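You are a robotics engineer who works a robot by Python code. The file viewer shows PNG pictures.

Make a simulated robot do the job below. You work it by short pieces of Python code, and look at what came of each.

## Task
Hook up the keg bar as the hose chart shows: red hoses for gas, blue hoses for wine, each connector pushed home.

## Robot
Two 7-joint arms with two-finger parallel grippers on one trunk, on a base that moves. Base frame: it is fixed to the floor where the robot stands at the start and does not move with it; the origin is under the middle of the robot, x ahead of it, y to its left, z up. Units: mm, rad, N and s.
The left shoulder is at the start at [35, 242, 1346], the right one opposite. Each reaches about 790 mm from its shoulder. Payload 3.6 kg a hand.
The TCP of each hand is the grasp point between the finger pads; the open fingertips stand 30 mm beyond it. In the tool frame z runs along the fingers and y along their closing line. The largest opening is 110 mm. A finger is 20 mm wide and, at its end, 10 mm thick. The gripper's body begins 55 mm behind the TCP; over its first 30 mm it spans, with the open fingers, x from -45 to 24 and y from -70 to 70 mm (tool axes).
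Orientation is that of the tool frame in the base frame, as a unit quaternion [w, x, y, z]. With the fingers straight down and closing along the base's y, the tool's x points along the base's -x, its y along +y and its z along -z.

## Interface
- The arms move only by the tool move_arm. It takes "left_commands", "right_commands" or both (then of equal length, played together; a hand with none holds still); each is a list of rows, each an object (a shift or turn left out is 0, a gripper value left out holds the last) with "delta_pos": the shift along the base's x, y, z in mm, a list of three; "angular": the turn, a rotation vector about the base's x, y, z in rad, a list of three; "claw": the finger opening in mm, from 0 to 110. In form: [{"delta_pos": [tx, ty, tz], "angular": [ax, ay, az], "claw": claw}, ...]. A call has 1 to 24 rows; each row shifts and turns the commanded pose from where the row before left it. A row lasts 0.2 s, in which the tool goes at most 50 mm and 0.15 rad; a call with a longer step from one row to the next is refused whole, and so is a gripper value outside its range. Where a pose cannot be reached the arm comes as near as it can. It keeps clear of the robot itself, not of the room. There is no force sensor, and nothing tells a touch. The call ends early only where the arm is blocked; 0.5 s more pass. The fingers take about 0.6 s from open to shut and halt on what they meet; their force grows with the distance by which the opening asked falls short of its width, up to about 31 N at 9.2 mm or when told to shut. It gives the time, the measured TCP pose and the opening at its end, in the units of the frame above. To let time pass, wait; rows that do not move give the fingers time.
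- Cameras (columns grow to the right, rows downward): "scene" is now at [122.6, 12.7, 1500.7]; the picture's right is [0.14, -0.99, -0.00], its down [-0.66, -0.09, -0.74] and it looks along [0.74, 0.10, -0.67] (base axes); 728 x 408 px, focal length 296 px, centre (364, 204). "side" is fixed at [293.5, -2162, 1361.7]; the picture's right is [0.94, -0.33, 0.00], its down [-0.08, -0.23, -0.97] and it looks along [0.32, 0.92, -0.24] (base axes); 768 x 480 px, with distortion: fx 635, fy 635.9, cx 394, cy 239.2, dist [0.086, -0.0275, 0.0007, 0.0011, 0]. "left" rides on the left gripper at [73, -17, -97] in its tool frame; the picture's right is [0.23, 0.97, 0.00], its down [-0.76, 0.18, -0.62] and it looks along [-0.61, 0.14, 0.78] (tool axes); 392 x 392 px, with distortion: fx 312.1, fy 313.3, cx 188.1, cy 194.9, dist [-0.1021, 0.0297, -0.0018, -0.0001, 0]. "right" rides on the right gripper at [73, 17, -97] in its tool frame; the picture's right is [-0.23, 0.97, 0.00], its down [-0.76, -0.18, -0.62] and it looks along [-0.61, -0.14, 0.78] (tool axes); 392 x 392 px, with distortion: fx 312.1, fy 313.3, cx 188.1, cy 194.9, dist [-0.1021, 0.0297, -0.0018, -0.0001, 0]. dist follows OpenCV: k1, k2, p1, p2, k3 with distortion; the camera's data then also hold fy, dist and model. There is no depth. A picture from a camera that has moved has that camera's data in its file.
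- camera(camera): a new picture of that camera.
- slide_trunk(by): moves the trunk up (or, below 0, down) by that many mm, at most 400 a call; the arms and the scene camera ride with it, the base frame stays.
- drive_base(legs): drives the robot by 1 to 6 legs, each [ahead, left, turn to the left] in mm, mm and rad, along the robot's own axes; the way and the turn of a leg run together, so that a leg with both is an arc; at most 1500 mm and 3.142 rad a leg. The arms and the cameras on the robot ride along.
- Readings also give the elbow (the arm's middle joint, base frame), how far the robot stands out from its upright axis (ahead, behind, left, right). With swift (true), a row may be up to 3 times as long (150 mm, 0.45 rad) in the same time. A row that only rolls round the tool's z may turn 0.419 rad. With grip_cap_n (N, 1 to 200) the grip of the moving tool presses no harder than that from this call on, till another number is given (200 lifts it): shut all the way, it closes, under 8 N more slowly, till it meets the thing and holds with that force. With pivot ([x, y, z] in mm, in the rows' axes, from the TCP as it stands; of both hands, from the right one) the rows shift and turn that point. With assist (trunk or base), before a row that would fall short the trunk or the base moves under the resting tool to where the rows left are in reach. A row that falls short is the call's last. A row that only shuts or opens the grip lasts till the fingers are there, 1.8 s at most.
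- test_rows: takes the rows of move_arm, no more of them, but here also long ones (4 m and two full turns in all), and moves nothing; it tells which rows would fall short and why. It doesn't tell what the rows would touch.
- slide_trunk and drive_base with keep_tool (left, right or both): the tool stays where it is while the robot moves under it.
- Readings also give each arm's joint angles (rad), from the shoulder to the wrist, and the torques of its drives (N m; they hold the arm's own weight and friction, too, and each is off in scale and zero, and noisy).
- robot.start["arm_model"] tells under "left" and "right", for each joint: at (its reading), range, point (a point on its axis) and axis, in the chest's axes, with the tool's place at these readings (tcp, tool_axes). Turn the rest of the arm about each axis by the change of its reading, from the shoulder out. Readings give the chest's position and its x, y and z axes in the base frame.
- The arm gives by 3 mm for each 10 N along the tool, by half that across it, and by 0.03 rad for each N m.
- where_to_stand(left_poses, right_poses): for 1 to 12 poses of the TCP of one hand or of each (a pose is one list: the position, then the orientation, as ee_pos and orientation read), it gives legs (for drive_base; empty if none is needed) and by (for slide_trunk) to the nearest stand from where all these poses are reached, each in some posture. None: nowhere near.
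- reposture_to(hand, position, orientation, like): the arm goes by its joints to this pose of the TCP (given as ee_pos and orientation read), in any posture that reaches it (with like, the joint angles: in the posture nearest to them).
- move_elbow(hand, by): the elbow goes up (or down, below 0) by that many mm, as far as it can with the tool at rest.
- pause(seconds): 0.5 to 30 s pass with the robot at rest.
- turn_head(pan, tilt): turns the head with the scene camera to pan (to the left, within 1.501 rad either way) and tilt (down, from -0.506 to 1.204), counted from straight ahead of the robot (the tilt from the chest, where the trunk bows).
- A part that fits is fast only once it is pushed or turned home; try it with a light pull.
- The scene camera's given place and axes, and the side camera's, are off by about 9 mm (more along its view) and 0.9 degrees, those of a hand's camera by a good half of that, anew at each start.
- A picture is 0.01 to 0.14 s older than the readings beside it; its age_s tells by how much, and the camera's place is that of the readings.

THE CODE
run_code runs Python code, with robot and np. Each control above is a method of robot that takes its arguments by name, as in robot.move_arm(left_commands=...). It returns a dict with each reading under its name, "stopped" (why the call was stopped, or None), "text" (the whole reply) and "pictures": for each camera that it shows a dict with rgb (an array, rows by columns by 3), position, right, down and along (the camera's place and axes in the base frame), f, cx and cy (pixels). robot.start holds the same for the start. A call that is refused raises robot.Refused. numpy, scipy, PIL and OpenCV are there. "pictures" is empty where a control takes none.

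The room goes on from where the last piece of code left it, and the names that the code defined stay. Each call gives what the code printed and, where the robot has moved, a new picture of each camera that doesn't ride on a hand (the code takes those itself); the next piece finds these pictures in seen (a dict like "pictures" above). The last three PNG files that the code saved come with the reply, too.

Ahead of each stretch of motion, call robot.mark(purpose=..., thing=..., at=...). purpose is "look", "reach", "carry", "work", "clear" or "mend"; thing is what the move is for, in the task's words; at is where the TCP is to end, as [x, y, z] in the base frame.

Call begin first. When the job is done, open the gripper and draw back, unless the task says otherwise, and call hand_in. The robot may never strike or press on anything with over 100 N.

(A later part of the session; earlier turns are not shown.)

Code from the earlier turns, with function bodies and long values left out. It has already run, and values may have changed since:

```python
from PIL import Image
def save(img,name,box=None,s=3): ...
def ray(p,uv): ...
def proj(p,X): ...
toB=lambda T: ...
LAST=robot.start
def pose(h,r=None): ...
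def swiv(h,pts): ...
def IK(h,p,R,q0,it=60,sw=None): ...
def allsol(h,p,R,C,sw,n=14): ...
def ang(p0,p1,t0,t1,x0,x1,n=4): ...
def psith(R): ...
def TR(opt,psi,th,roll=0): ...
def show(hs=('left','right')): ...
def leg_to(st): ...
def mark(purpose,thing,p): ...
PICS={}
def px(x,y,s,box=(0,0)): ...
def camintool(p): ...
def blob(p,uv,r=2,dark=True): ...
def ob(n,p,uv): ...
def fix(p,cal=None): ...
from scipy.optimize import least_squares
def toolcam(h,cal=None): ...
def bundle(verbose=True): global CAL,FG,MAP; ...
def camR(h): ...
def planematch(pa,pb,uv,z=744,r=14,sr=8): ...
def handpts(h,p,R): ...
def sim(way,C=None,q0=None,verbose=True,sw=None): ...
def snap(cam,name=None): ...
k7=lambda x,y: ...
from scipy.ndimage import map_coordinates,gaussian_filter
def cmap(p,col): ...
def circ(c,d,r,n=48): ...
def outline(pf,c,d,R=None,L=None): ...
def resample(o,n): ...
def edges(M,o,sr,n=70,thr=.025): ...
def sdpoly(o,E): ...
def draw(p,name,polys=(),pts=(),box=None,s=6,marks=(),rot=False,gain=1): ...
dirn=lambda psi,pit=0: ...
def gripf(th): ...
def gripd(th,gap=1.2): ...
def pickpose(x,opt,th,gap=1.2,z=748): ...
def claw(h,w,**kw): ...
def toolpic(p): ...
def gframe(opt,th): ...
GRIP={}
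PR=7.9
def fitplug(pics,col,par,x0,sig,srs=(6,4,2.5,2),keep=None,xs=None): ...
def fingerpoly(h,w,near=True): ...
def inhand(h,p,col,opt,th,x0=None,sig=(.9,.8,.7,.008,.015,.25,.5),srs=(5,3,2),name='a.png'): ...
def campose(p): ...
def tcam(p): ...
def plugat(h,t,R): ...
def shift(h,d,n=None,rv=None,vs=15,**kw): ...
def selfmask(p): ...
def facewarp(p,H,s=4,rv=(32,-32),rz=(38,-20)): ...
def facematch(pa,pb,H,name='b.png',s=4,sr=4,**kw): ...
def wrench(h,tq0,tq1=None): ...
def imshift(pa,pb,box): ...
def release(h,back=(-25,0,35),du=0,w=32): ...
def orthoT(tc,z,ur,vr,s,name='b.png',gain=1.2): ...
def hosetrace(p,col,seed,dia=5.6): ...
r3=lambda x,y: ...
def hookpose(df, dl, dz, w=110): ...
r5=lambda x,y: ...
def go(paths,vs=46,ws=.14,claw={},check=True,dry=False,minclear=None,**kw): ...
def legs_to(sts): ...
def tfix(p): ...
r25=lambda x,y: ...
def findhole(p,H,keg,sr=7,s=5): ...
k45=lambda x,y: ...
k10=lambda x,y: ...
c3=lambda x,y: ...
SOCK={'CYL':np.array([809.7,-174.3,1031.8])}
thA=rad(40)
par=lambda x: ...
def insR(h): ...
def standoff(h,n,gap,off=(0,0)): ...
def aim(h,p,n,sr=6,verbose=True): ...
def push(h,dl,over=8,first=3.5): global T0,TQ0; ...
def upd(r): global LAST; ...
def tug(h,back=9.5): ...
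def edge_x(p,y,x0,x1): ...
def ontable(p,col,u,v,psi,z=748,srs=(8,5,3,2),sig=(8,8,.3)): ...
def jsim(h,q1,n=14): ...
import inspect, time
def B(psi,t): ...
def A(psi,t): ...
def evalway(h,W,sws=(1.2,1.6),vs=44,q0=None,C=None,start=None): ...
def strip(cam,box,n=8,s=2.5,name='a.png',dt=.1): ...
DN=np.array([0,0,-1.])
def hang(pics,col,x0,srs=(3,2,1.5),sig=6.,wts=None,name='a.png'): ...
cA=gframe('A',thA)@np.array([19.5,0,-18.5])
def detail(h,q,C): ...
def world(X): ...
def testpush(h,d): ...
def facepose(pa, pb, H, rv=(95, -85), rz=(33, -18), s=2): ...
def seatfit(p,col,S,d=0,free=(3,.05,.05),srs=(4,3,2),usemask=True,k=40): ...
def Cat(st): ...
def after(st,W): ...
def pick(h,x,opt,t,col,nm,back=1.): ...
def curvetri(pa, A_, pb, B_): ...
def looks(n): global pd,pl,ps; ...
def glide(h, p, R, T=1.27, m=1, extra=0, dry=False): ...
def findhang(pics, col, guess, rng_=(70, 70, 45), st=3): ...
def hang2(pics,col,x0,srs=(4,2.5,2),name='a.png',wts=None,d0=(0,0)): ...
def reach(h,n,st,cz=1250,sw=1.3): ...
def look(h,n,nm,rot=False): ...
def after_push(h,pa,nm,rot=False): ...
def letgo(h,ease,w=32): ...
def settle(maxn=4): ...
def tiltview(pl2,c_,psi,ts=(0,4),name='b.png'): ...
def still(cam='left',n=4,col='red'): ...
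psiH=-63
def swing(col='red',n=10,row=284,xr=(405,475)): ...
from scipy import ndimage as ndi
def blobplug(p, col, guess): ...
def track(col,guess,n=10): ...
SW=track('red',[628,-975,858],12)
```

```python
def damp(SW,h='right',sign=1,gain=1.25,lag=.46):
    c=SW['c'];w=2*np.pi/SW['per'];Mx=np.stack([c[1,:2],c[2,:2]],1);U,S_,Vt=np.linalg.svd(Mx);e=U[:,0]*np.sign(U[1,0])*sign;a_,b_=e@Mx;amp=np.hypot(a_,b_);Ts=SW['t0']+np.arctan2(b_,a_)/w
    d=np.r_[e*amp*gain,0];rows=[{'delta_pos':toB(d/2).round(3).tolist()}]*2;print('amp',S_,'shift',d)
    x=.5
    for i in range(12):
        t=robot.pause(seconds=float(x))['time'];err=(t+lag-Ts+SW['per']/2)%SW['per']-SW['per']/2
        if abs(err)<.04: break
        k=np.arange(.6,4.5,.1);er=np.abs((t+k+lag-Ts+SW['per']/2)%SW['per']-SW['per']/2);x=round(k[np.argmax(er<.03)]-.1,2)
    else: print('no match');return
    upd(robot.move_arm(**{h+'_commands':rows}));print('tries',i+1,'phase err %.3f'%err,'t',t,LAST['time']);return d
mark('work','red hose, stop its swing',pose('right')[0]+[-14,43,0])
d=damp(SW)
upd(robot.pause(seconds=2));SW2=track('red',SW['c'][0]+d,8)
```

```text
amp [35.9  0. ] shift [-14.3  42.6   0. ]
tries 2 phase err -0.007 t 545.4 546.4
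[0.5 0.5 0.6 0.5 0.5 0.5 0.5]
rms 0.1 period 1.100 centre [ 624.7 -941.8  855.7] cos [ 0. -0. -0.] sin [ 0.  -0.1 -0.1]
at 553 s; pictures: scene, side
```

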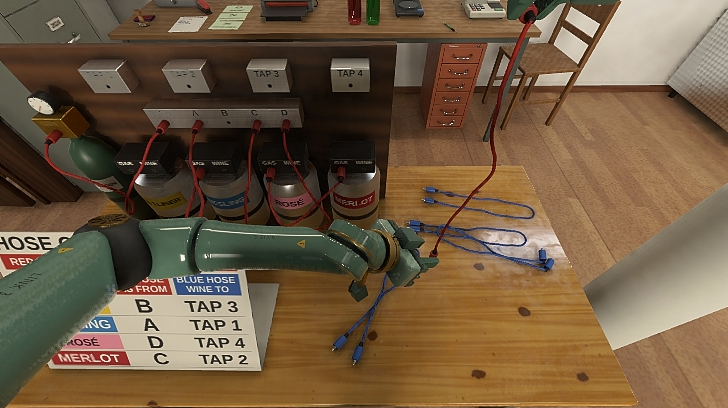

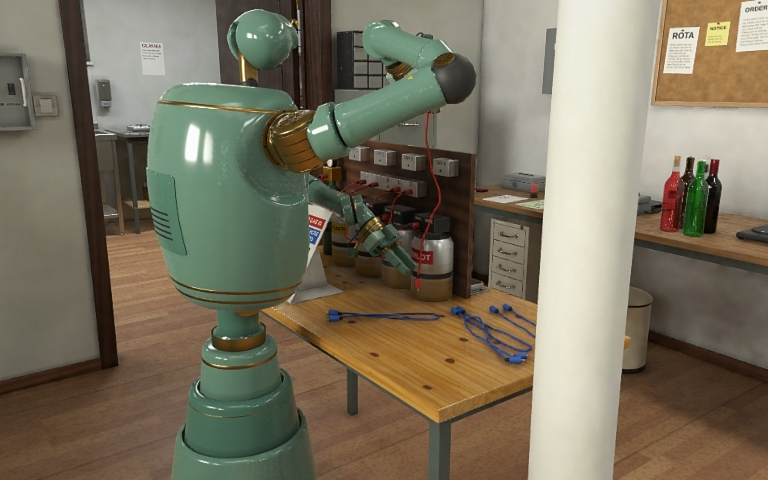

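```python
show();pl2=snap('left','L63');pd=snap('side');ps=snap('scene')
pc2=hang([pl2,pd,ps],'red',SW2['c'][0]);tiltview(pl2,pc2,psiH,(0,-4))
```

```text
t 552.6 stand [189.993, -790.729, -0.001] chest [ 226.1 -788.9 1249. ]
left [ 600.6 -897.4  909.1] yaw of y 117.4 tilt -50.0 w 38.0 q [1.1, 0.3, -1.66, 1.78, 0.67, -0.82, 0.94] sw 1.36 elbow [ 503.9 -483.  1081.4] (39, 'gusset')
right [ 628.4 -951.2 1319.6] yaw of y -0.1 tilt 44.5 w 14.5 q [2.16, 0.76, -1.34, 2.16, 2.14, -2.11, -1.05] sw 1.64 elbow [  457.2 -1225.8  1370.5] (127, 'pillar')
hanging plug [ 620.5 -935.5  859.6] res 0.34 [54, 65, 30]
at 553 s; pictures: a.png, b.png
```

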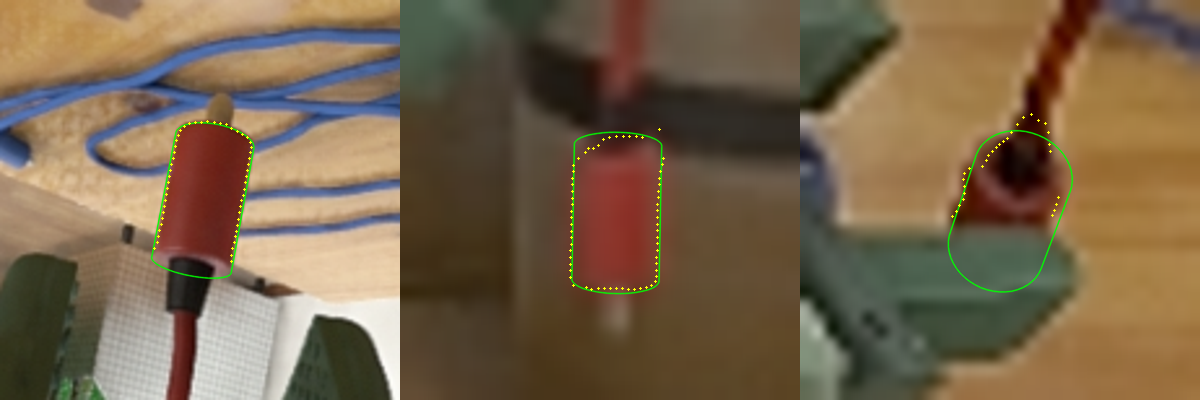

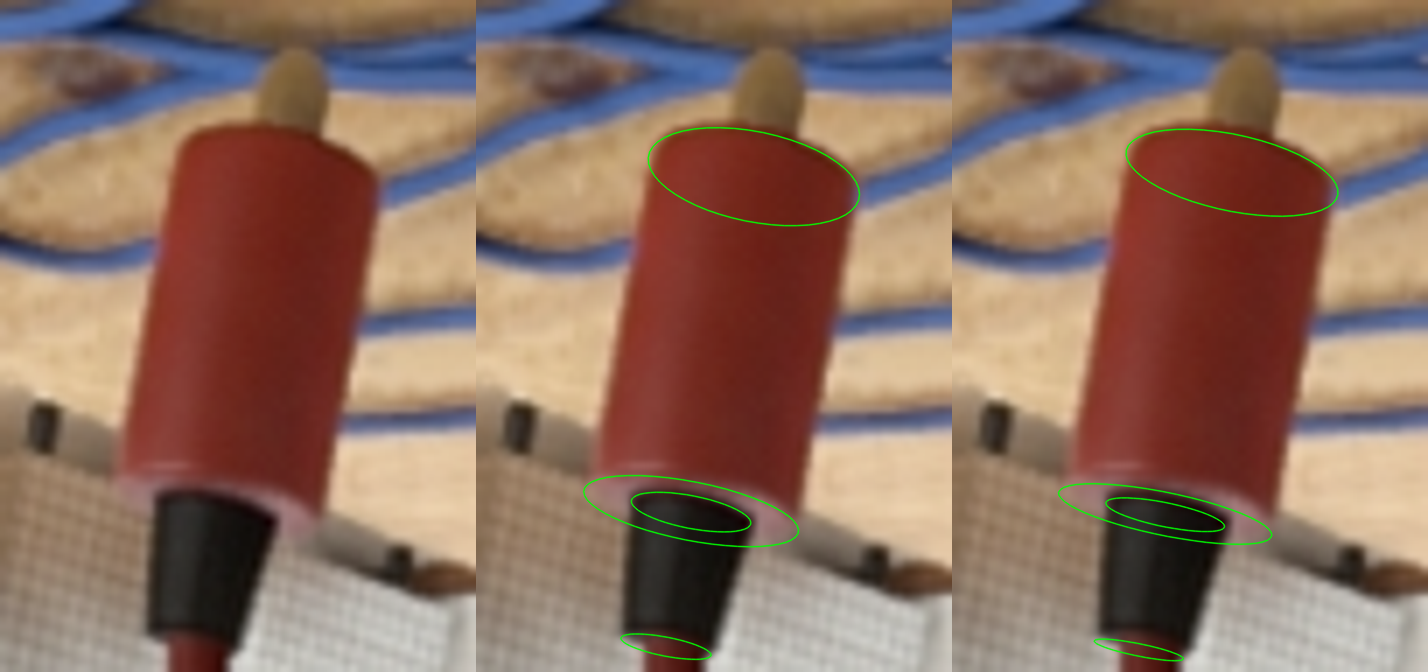

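```python
Rh2=B(psiH,51.3);tg=pc2+[.3,-.5,0]-Rh2@cA
mark('reach','red hose (Veltliner GAS to manifold B), second connector',tg)
go({'left':[(tg,Rh2)]},vs=20);claw('left',0)
p=snap('left','L64');inhand('left',p,'red','A',thA,x0=[19.3,0,-18.8],sig=(1.5,.8,.7,.008,.01,.25,.3));show()
b=(160,90,225,205);Image.fromarray(np.hstack([draw(PICS[k],None,box=b,s=7,gain=1.4) for k in('L47','L55','L64')])).save('b.png')
for v in(-500,-440):
    reach('left','G1',[191,v,0]);reach('right','B',[191,v,0])
```

```text
left rows 2 bad [] clear (28, 'chart', 2) maxdq 0.09 q [1.07, 0.21, -1.69, 1.62, 0.58, -0.7, 0.92] elbow [ 500.9 -509.9 1068.5]
arm-arm 288
left at [ 613.6 -920.2  881.3] err [ 1.4 -1.   2.6] rot err [ 0.  -0.  -0.2] w 38.0
left width 14.1
left in hand f,l,up [ 20.4   0.3 -18.9] prior [ 19.3   0.  -18.8] yaw,pitch [ 0. -0.] R,L [ 7.6 25.5] res 0.31 25
t 554.0 stand [189.993, -790.729, -0.001] chest [ 226.1 -788.9 1249. ]
left [ 611.9 -918.3  881.1] yaw of y 116.8 tilt -51.3 w 14.1 q [1.05, 0.22, -1.66, 1.62, 0.6, -0.71, 0.88] sw 1.34 elbow [ 501.1 -509.1 1065.7] (28, 'chart')
right [ 628.4 -951.2 1319.5] yaw of y -0.1 tilt 44.5 w 14.5 q [2.16, 0.76, -1.34, 2.16, 2.14, -2.11, -1.05] sw 1.64 elbow [  457.2 -1225.8  1370.5] (127, 'pillar')
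left G1 [191, -500, 0] [([0.97, 0.83, -1.22, 2.03, 0.96, -1.59, -1.5], (36, 'chart')), None]
right B [191, -500, 0] [([1.34, 0.22, -1.36, 1.58, 1.2, -1.84, -1.28], (61, 'taps')), ([1.36, 0.17, -1.35, 1.37, 1.16, -1.69, -1.45], (28, 'taps'))]
left G1 [191, -440, 0] [([1.07, 0.66, -1.34, 1.99, 0.99, -1.7, -1.33], (36, 'chart')), ([1.1, 0.61, -1.33, 1.82, 0.98, -1.59, -1.46], (57, 'keg'))]
right B [191, -440, 0] [([1.31, 0.4, -1.33, 1.71, 1.21, -1.81, -1.34], (61, 'taps')), ([1.34, 0.34, -1.32, 1.51, 1.17, -1.67, -1.5], (28, 'taps'))]
at 554 s; pictures: scene, side, a.png, b.png
```

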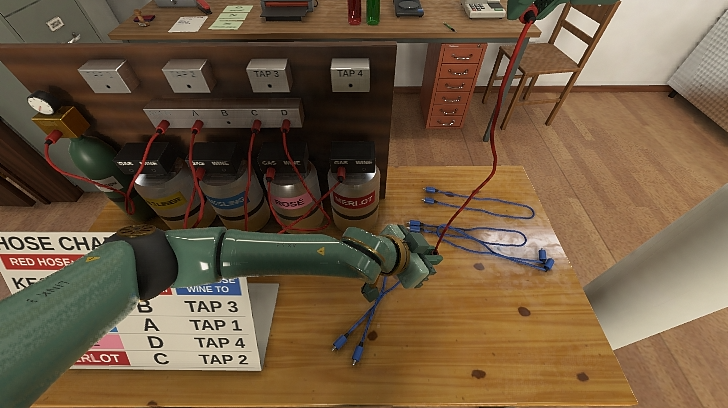

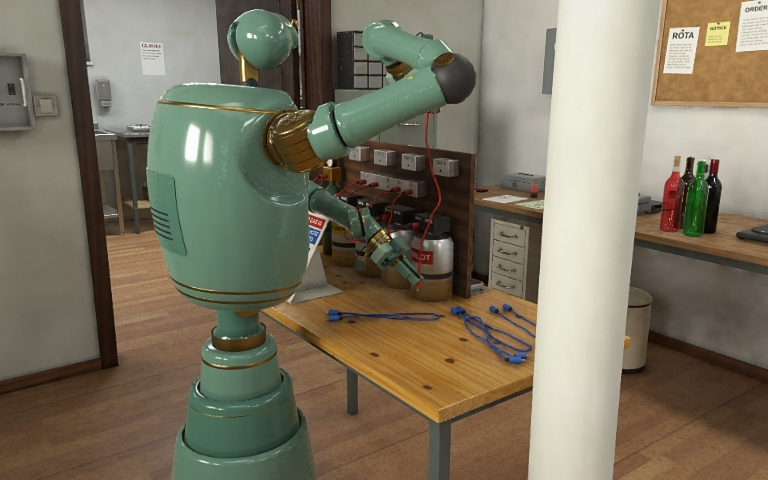

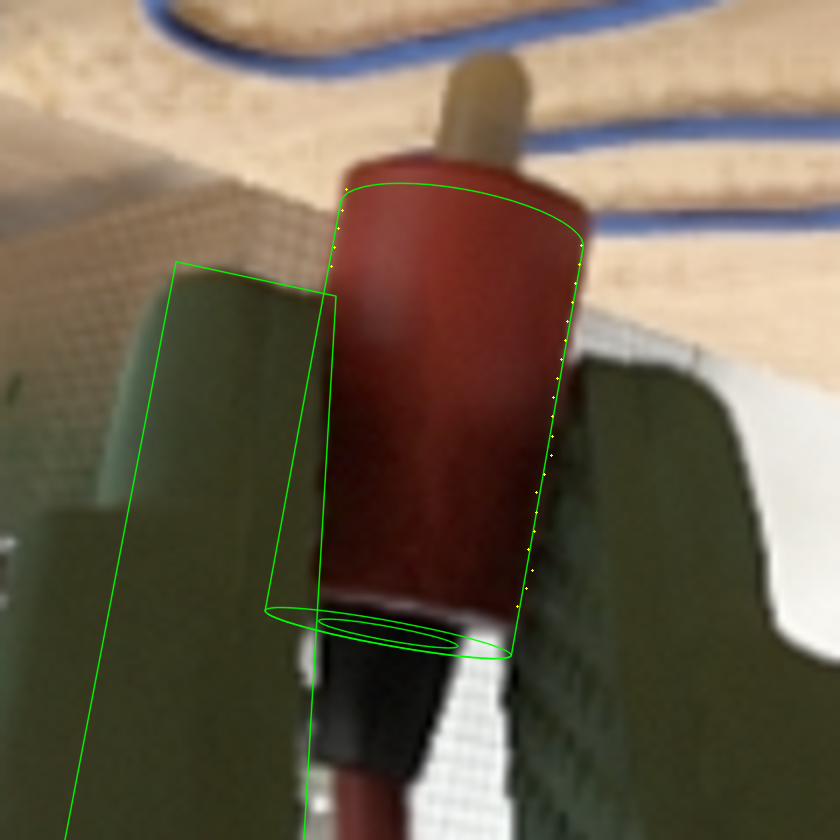

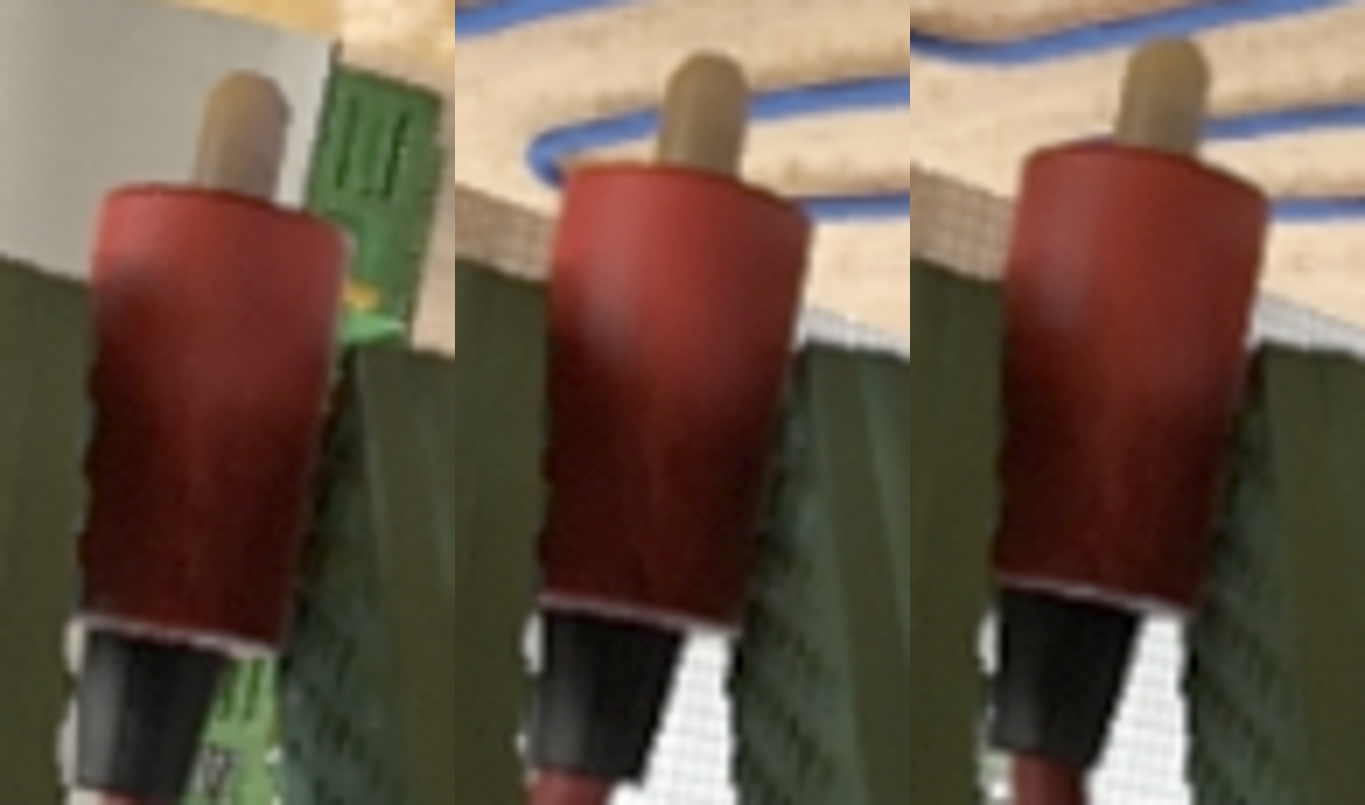

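```python
def prior(p,pc_,opt='A',t=thA):
    tt,RR=campose(p);return gframe(opt,t).T@(RR.T@(pc_-tt))
for i in range(2): print(prior(snap('left'),pc2))
print('L55',prior(PICS['L55'],np.array([671.8,-989.1,839.2])),'L47',prior(PICS['L47'],np.array([602.6,-1001.2,854.2])))
def ends(p,h='left'):
    # along the plug's axis in the picture: pin tip, front edge, rear edge, end of the relief (as f on the plug's top line)
    tc=toolcam(h);G=gframe('A',thA);f=np.arange(-8,52,.1);I=np.asarray(p['rgb'],float);out=[]
    uv=np.array([proj(tc,(G@np.stack([f,0*f+l,0*f-11],0)).T) for l in(-1,0,1)]);return f,np.mean([np.stack([map_coordinates(I[...,c],u.T[::-1],order=3) for c in range(3)],1) for u in uv],0)
for k in('L34','L47','L55','L64'):
    f,c=ends(PICS[k]);r=(c[:,0]-c[:,1])/(c.sum(1)+25);g=np.gradient(gaussian_filter(r,2));fr=f[200+g[200:].argmin()]
    lum=gaussian_filter(c[:,1],1.5);m=(f>fr-28)&(f<fr-22);rim=f[m][lum[m].argmax()];print(k,'front %.1f rim %.1f len %.2f'%(fr,rim,fr-rim))
inhand('left',p,'red','A',thA,x0=[22.2,0,-18.5],sig=(1.5,.8,.5,.008,.01,.25,.3))
```

```text
[ 21.3   0.3 -18.2]
[ 21.3   0.3 -18.2]
L55 [ 19.5   1.1 -17.2] L47 [ 18.1  -0.7 -19.2]
L34 front 28.8 rim 2.8 len 26.00
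L47 front 31.9 rim 6.3 len 25.60
L55 front 33.5 rim 7.5 len 26.00
L64 front 34.7 rim 8.7 len 26.00
left in hand f,l,up [ 22.6   0.3 -18.9] prior [ 22.2   0.  -18.5] yaw,pitch [0.1 0.3] R,L [ 7.5 24.8] res 0.34 51
at 554 s; pictures: a.png
```

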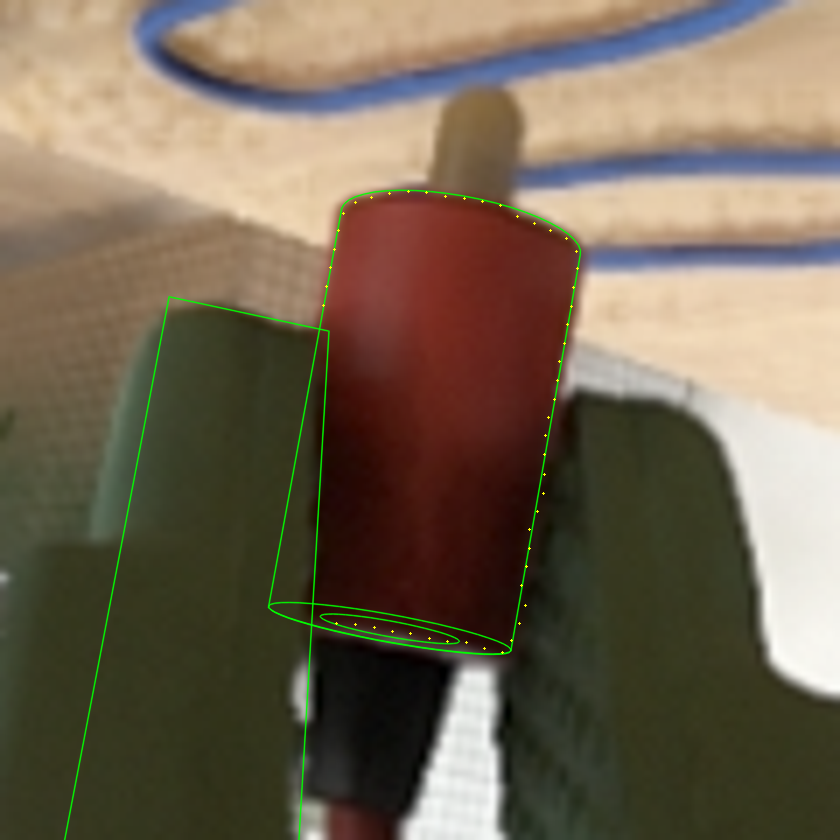

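```python
def setgrip(h,f,l,up,yaw=0,pit=0):
    g=GRIP[h];G=gframe(g['opt'],g['th']);g['x'][:5]=[f,l,up,yaw,pit];g['c']=G@g['x'][:3];g['d']=G@dirn(yaw,pit)
setgrip('left',22.1,.3,-18.7,0,.002)
mark('carry','red hose to Veltliner GAS',standoff('left','G1',18)[0]);stP=[193,-440,0]
W={'left':[([612,-900,935],B(-85,42)),([625,-810,1045],B(-135,0)),([680,-710,1175],insR('left'))],'right':[([650,-965,1300],insR('right')),([690,-960,1230],insR('right'))]}
go(W,vs=44);show()
C1=Cat(stP)
for h in('left','right'): print(h,detail(h,np.array(LAST[h+'_joint angles']),C1))
```

```text
left rows 20 bad [] clear (28, 'chart', 1) maxdq 0.29 q [1.55, 0.44, -1.19, 2.06, 1.78, -2.36, -0.89] elbow [ 539.2 -438.4 1222.7]
right rows 20 bad [] clear (116, 'pillar', 18) maxdq 0.03 q [2.0, 0.78, -1.52, 2.08, 1.82, -1.84, -1.26] elbow [  473.  -1229.4  1328.6]
arm-arm 50
left at [ 682.  -710.2 1173.1] err [ 2.  -0.2 -1.9] rot err [ 0.   0.  -0.1] w 14.0
right at [ 691.7 -960.4 1230.7] err [ 1.7 -0.4  0.7] rot err [ 0.1 -0.1  0.1] w 14.5
t 558.6 stand [189.993, -790.729, -0.001] chest [ 226.1 -788.5 1246.9]
left [ 682.  -710.2 1173.1] yaw of y -0.1 tilt 39.9 w 14.0 q [2.28, 0.44, -1.98, 2.06, 1.7, -1.45, -1.03] sw 2.14 elbow [ 492.9 -443.7 1401.6] (188, 'gusset')
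right [ 691.7 -960.4 1230.7] yaw of y -0.1 tilt 40.3 w 14.5 q [1.86, 0.77, -1.35, 2.08, 1.84, -1.98, -1.23] sw 1.51 elbow [  482.4 -1226.6  1299.4] (114, 'pillar')
left [('gusset', 188, [615.0, -383.0, 1201.0], np.float64(10.0)), ('chart', 189, [615.0, -383.0, 1201.0], np.float64(10.0)), ('taps', 189, [653.0, -358.0, 1233.0], np.float64(10.0))]
right [('taps', 209, [663.0, -639.0, 1288.0], np.float64(10.0)), ('board', 229, [663.0, -549.0, 1288.0], np.float64(10.0)), ('gusset', 243, [625.0, -634.0, 1256.0], np.float64(10.0))]
at 559 s; pictures: scene, side
```

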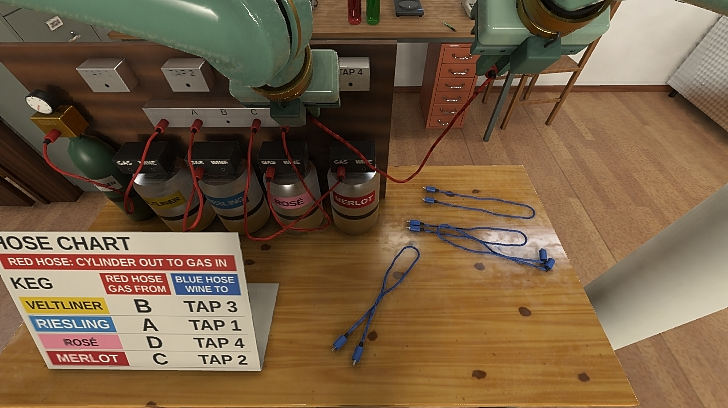

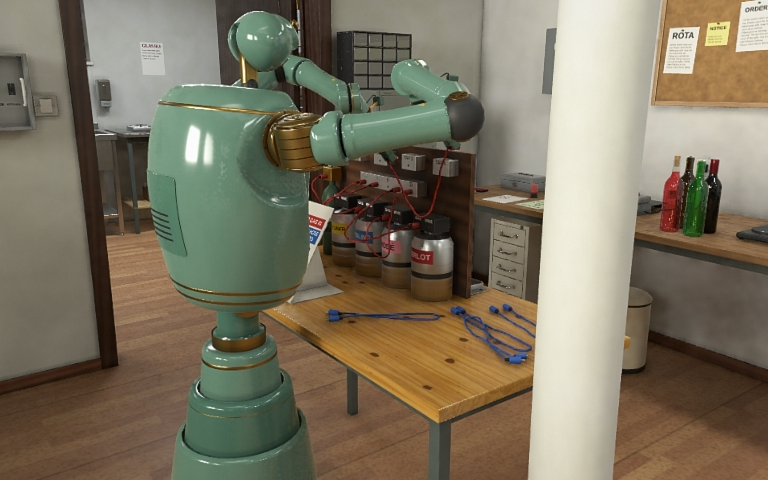

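```python
upd(robot.drive_base(legs=legs_to([stP])))
pS,RS=standoff('left','G1',18)
go({'left':[(pS+[-24,-6,110],RS),(pS+[-18,0,62],RS)],'right':[([710,-560,1170],insR('right'))]},vs=36);show()
p=snap('left','L65');draw(p,'a.png',marks=[proj(tfix(p),SOCK['G1'])],s=2.4,gain=1.3)
ps=snap('scene','S34');save(ps['rgb'],'b.png',(170,60,470,260),4)
```

```text
left rows 6 bad [] clear (69, 'chart', 6) maxdq 0.1 q [2.07, 0.55, -2.25, 2.09, 1.18, -1.23, -0.96] elbow [ 511.7  -57.8 1336. ]
right rows 6 bad [] clear (164, 'taps', 6) maxdq 0.04 q [1.71, 0.6, -1.38, 2.02, 1.65, -1.98, -1.13] elbow [ 521.1 -836.5 1262.2]
arm-arm 111
left at [ 703.1 -294.  1038.7] err [-0.6  0.5 -0.4] rot err [-0.2  0.1  0. ] w 14.1
right at [ 708.  -561.  1171.4] err [-2.  -1.   1.4] rot err [ 0.  -0.   0.2] w 14.5
t 563.5 stand [193.259, -438.12, 0.001] chest [ 229.4 -441.9 1245.8]
left [ 703.1 -294.  1038.7] yaw of y 0.0 tilt 39.7 w 14.1 q [1.97, 0.6, -2.13, 2.1, 1.2, -1.34, -1.0] sw 2.02 elbow [ 514.   -43.9 1308.5] (68, 'chart')
right [ 708.  -561.  1171.4] yaw of y 0.0 tilt 40.1 w 14.5 q [1.76, 0.61, -1.43, 2.03, 1.66, -1.94, -1.13] sw 1.55 elbow [ 518.7 -838.  1272. ] (165, 'taps')
at 563 s; pictures: scene, side, a.png, b.png
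```

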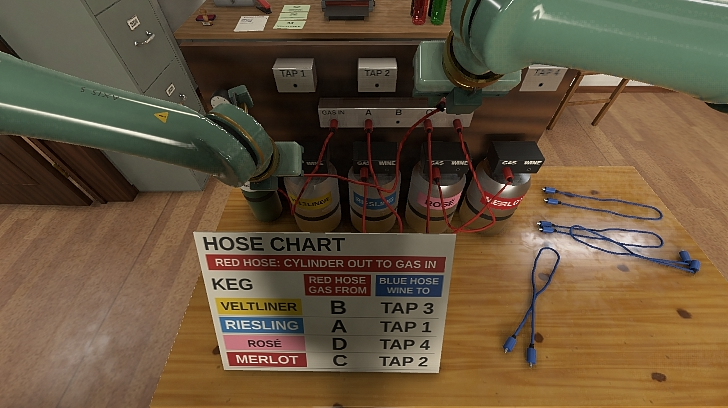

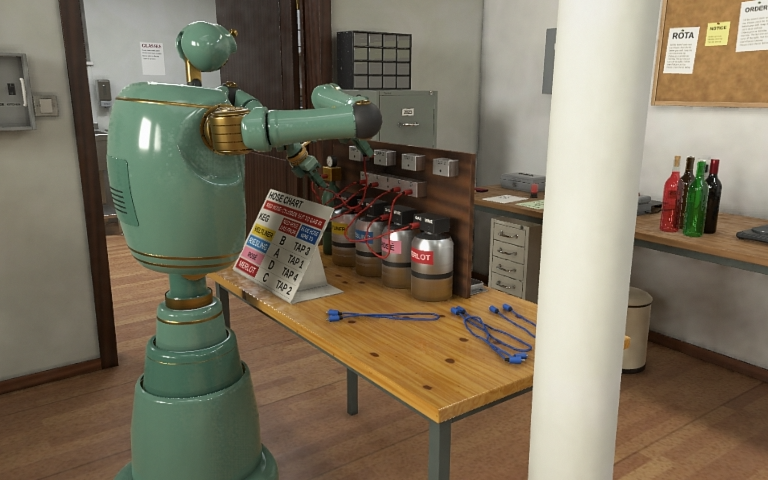

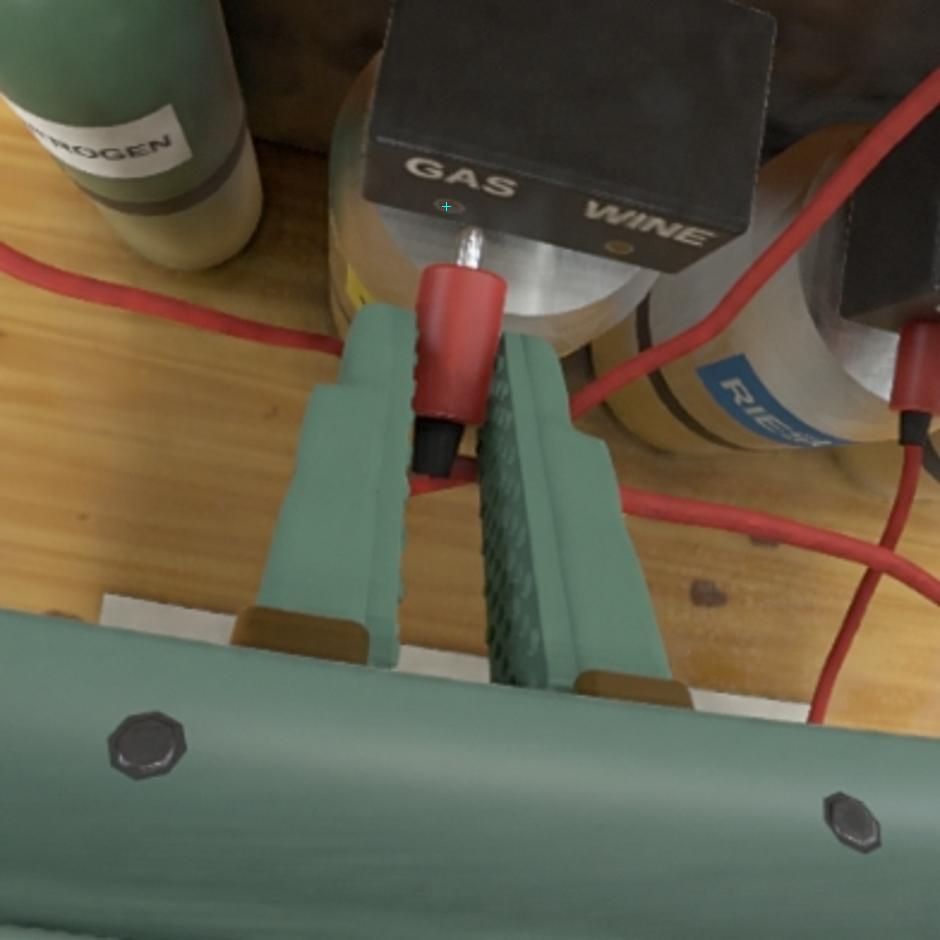

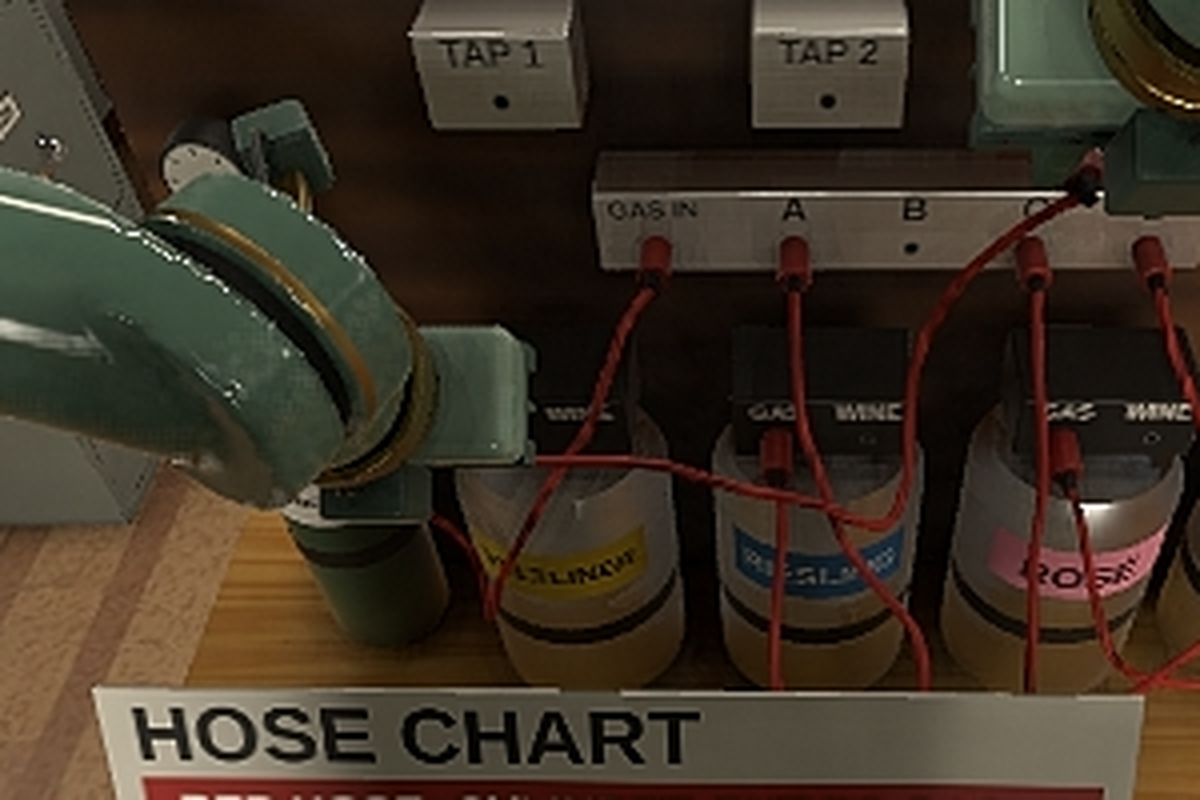

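```python
go({'left':[(pS+[-6,0,12],RS),(pS,RS)],'right':[([712,-545,1140],insR('right'))]},vs=22)
p,H,dl=look('left','G1','L66');testpush('left',dl[0]+12)
```

```text
left rows 4 bad [] clear (45, 'chart', 3) maxdq 0.06 q [1.82, 0.56, -2.16, 1.96, 1.03, -1.26, -1.0] elbow [ 525.7  -55.3 1268. ]
right rows 4 bad [] clear (151, 'taps', 4) maxdq 0.03 q [1.69, 0.56, -1.46, 2.02, 1.57, -1.92, -1.1] elbow [ 527.8 -825.8 1253.7]
arm-arm 150
left at [ 721.3 -294.9  976.5] err [-0.3 -0.4 -0.6] rot err [-0.  -0.2  0.2] w 14.1
right at [ 712.8 -543.2 1138.3] err [ 0.8  1.8 -1.7] rot err [ 0.   0.  -0.5] w 14.5
G1 hole [ 775.4 -294.7  958.7] map [ 774.5 -294.2  958.4] score 0.80 plug face [ 756.4 -295.   958.4] dir [1.0, 0.004, 0.005] delta [18.9  0.3  0.2]
every row is in reach
at 565 s; pictures: scene, side, a.png
```

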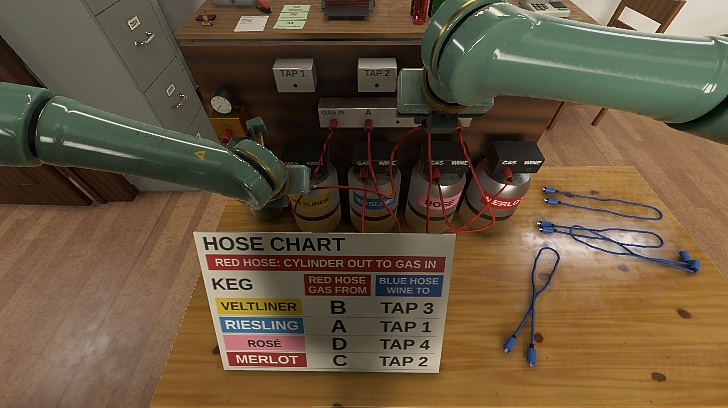

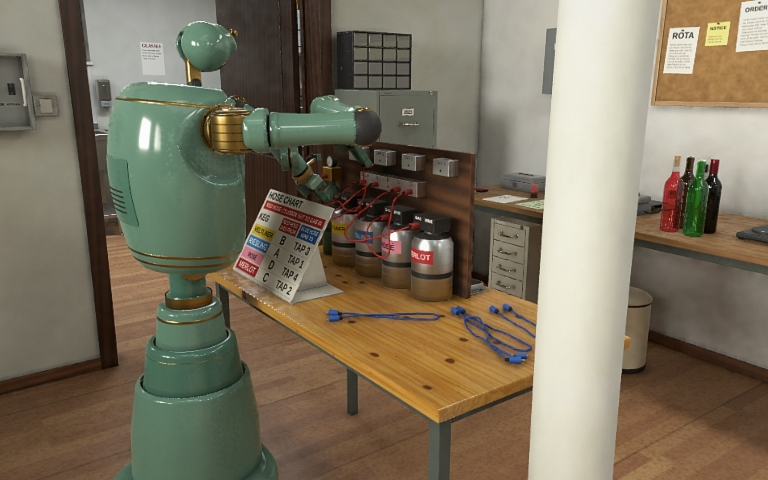

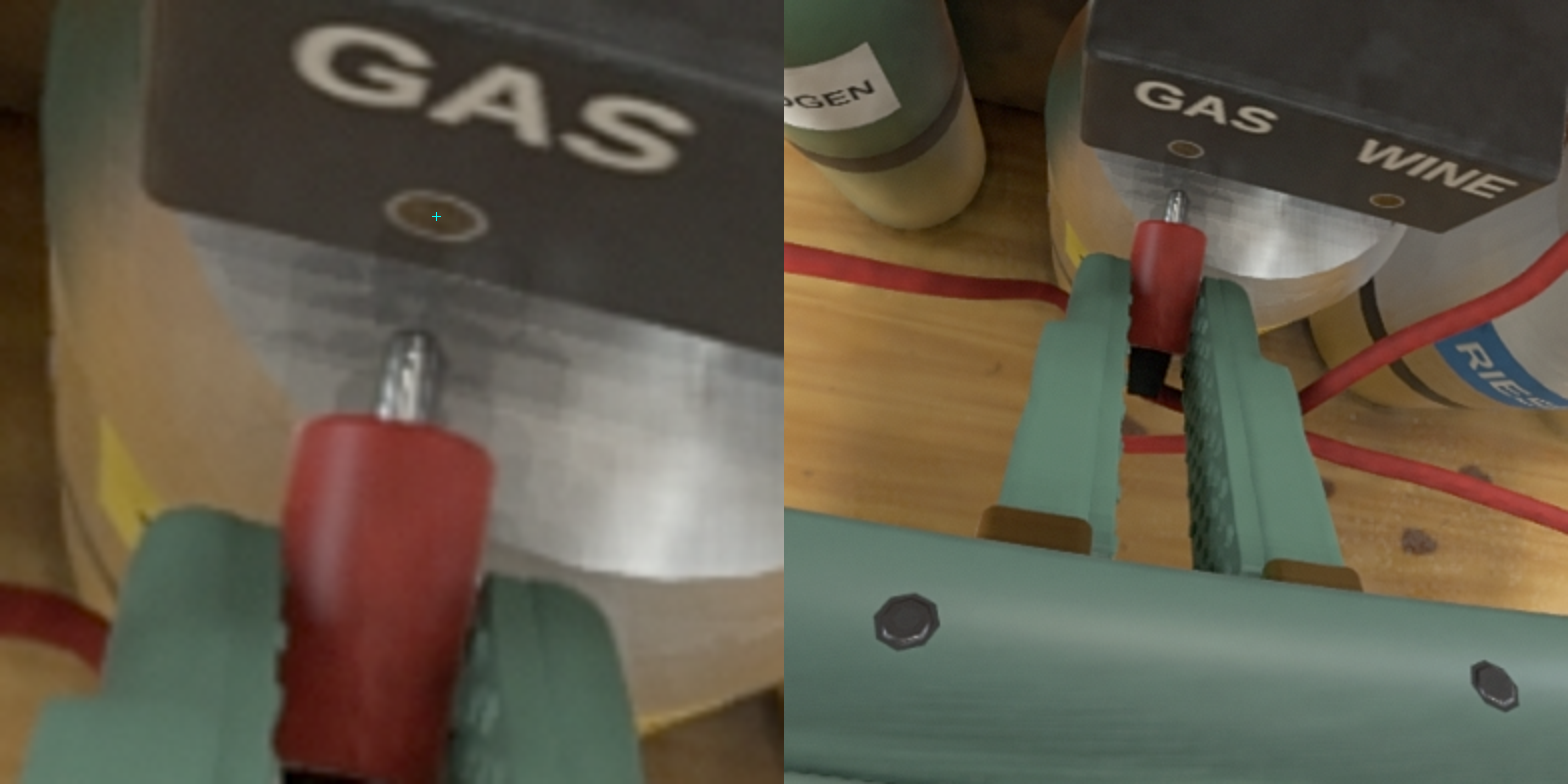

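```python
mark('work','red hose into Veltliner GAS',standoff('left','G1',0)[0])
push('left',np.array([dl[0],.3,.1]),over=10.5,first=4.5)
p3=after_push('left',p,'L67');d=facepose(p,p3,H,rv=(20,-65),rz=(28,-12));print(d,'face',plugat('left',*campose(p3))[0]+d[0],'hole',H)
```

```text
left asked 29.4 moved [19.3 -0.3  2.4] force [19.5  1.1 -0.2] w 14.1
face [ 775.4 -294.7  959.2] plug shift in grip [-0.06, 0.71, 0.95]
(array([-0.4,  0.5,  0.9]), np.float64(0.8190840398325476)) face [ 775.  -294.2  960.1] hole [ 775.4 -294.7  958.7]
at 566 s; pictures: scene, side, a.png
```

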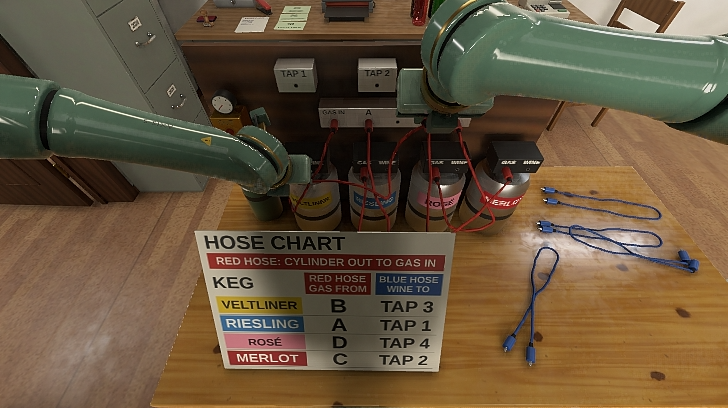

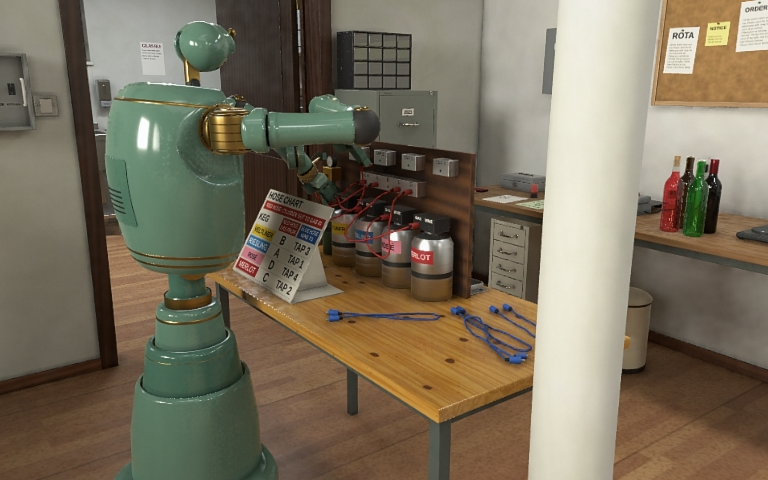

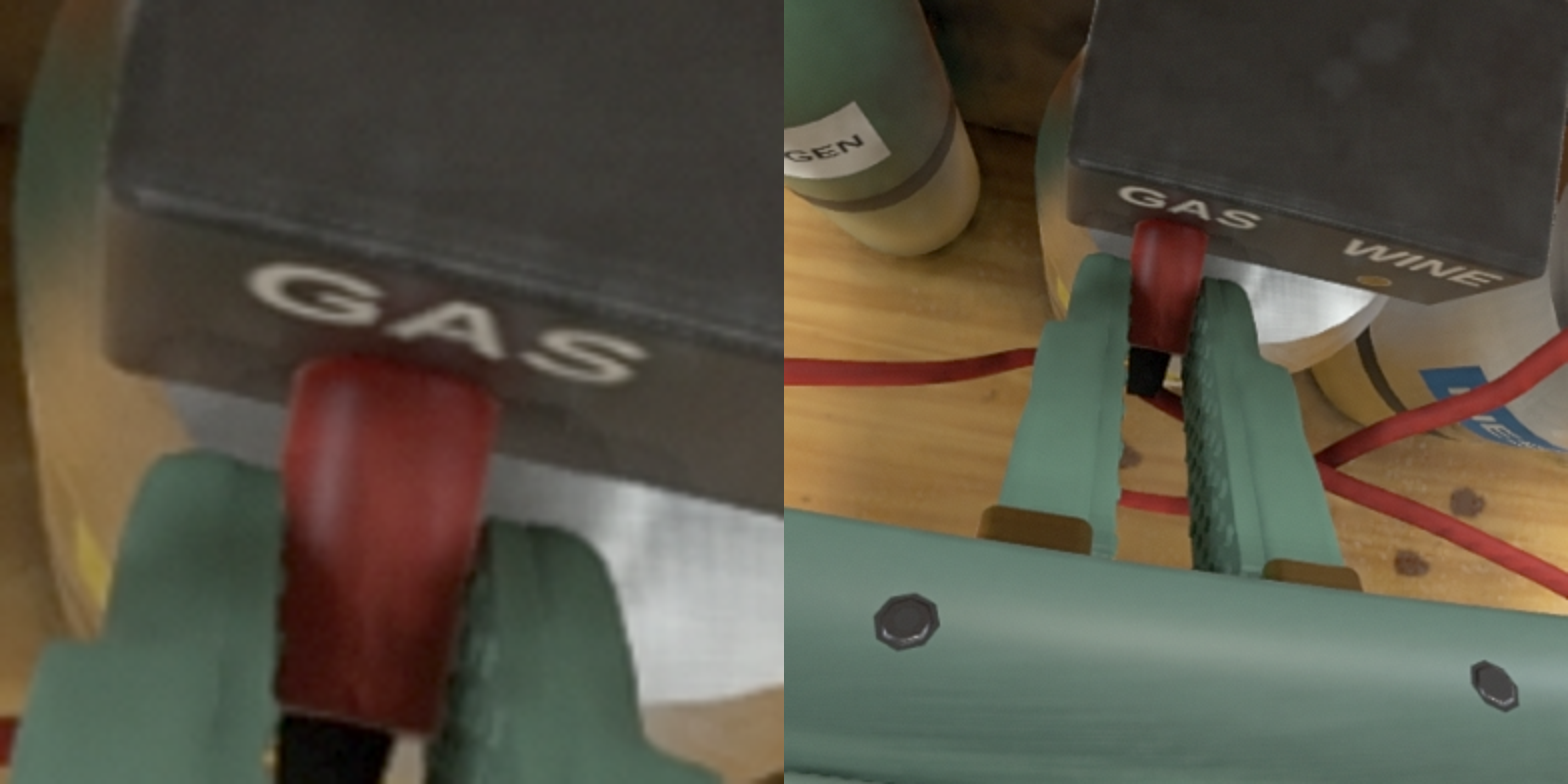

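```python
mark('clear','red hose at Veltliner GAS',[675,-275,1130])
letgo('left',10)
pL,RL=pose('left');pS,RS=standoff('right','B',18)
mark('carry','red hose to manifold B',pS)
go({'left':[(pL+[-24,0,36],RL),([690,-285,1085],A(0,38)),([675,-275,1135],A(0,35))],'right':[([725,-535,1120],RS),(pS+[-25,-3,20],RS),(pS+[-8,0,2],RS),(pS,RS)]},vs=30);show()
p,H,dl=look('right','B','R43');testpush('right',dl[0]+12)
```

```text
left open 32.1 [ 742.5 -294.8  977.9]
left rows 7 bad [] clear (61, 'chart', 1) maxdq 0.13 q [2.29, 0.7, -2.11, 2.18, 1.62, -1.34, -1.21] elbow [ 465.   -18.3 1378. ]
right rows 7 bad [] clear (51, 'taps', 7) maxdq 0.06 q [1.57, 0.4, -1.56, 1.66, 1.28, -1.63, -1.31] elbow [ 546.2 -778.5 1212.2]
arm-arm 96
left at [ 672.8 -274.3 1135.9] err [-2.2  0.7  0.9] rot err [-0.4 -0.2 -0.1] w 32.1
right at [ 784.7 -514.6 1057.5] err [ 1.  -1.4 -1. ] rot err [0.1 0.1 0.2] w 14.5
t 569.3 stand [193.259, -438.12, 0.001] chest [ 229.4 -442.7 1245. ]
left [ 672.8 -274.3 1135.9] yaw of y -0.1 tilt 35.2 w 32.1 q [2.26, 0.72, -2.07, 2.2, 1.62, -1.38, -1.2] sw 2.01 elbow [ 466.6  -13.1 1371.3] (154, 'chart')
right [ 784.7 -514.6 1057.5] yaw of y -0.0 tilt 40.0 w 14.5 q [1.52, 0.4, -1.49, 1.66, 1.26, -1.66, -1.34] sw 1.50 elbow [ 545.5 -781.4 1197.5] (51, 'taps')
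B hole [ 834.9 -512.5 1035.3] map [ 835.  -512.9 1035.3] score 0.93 plug face [ 817.6 -514.4 1034.9] dir [1.0, 0.004, -0.002] delta [17.3  1.9  0.4]
every row is in reach
at 569 s; pictures: scene, side, a.png
```

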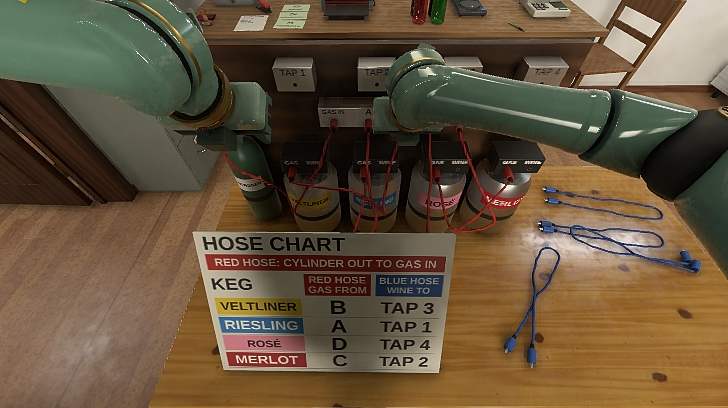

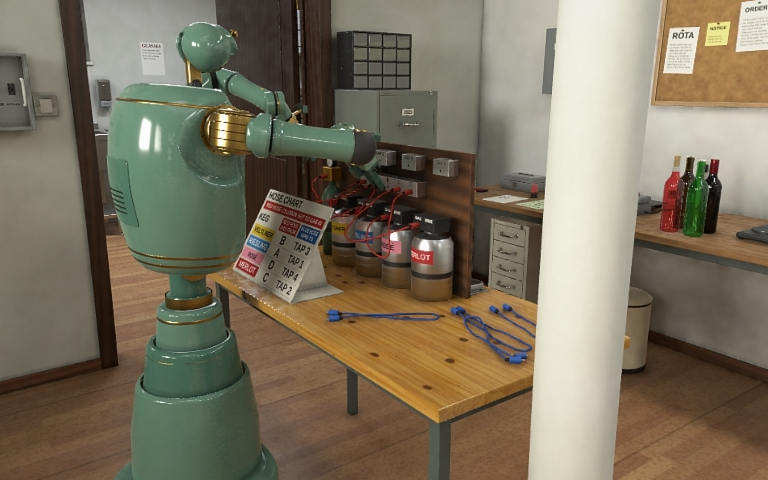

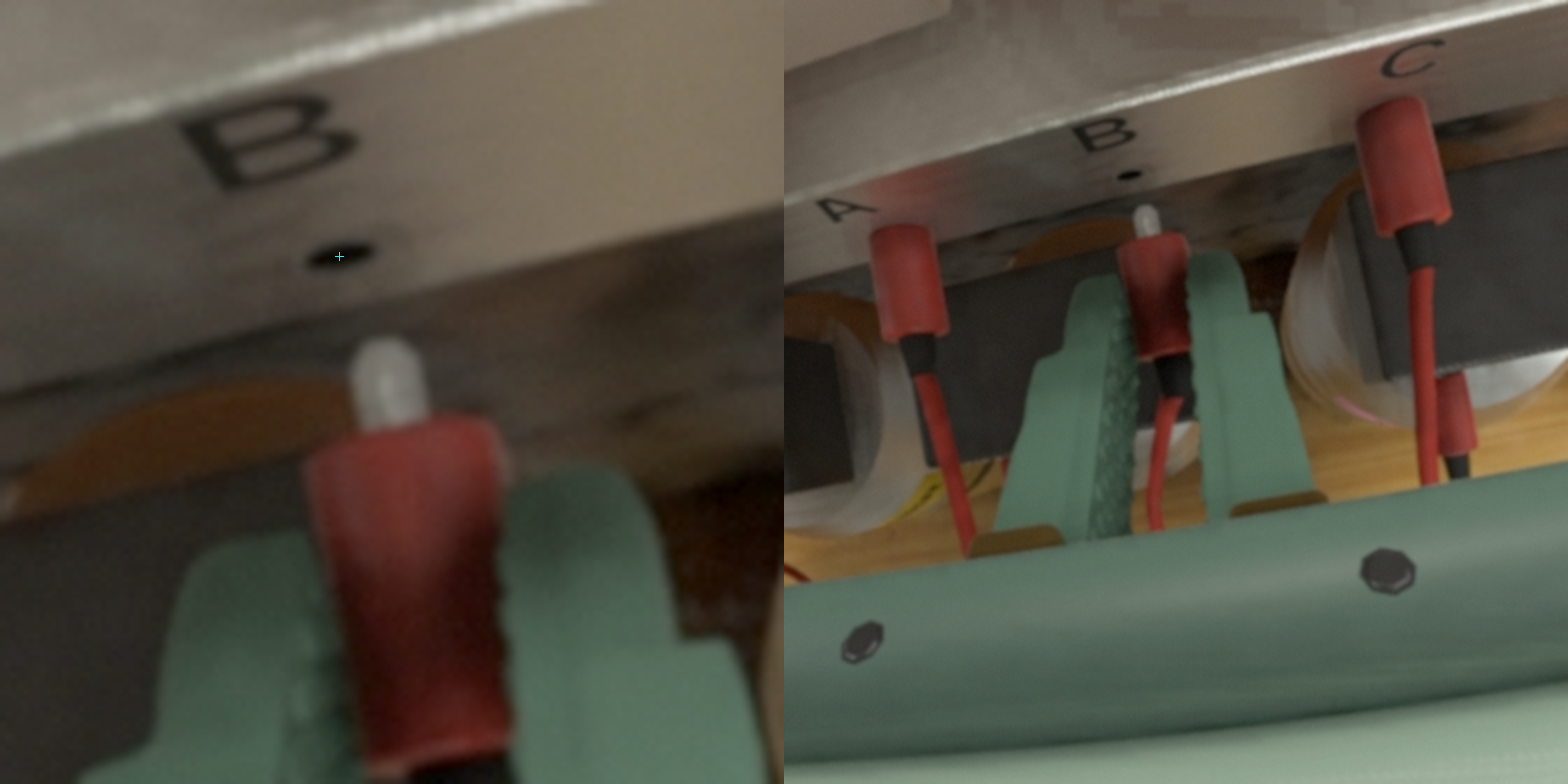

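```python
mark('work','red hose into manifold B',standoff('right','B',0)[0])
push('right',np.array([dl[0],1.9,.4]),over=10,first=4.5)
p3=after_push('right',p,'R44');d=facepose(p,p3,H,rv=(80,-80),rz=(33,-18));print(d,'face',plugat('right',*campose(p3))[0]+d[0],'hole',H)
ims=[]
for nm,S_ in(('A',H+[0,60,0]),('B',H),('C',H+[0,-60,0])):
    x_,r_,im=seatfit(p3,'red',S_,d[0],(3,.5,.05),k=48);print(nm,x_,r_);ims.append(im)
Image.fromarray(np.hstack(ims)).save('b.png')
```

```text
right asked 27.3 moved [17.6  1.1  1.3] force [20.6  5.6 -0.5] w 14.5
face [ 835.2 -512.6 1036. ] plug shift in grip [0.85, 0.47, 0.93]
(array([-0.4,  0.2, -0.1]), np.float64(0.8203046114647619)) face [ 834.8 -512.4 1035.9] hole [ 834.9 -512.5 1035.3]
A [-0.8 -0.5 -0. ] 0.6524271054520723
B [-0.2 -0.7  0. ] 0.5290124236769778
C [-0.2 -1.7  0. ] 0.3987303925965864
at 571 s; pictures: scene, side, a.png, b.png
```

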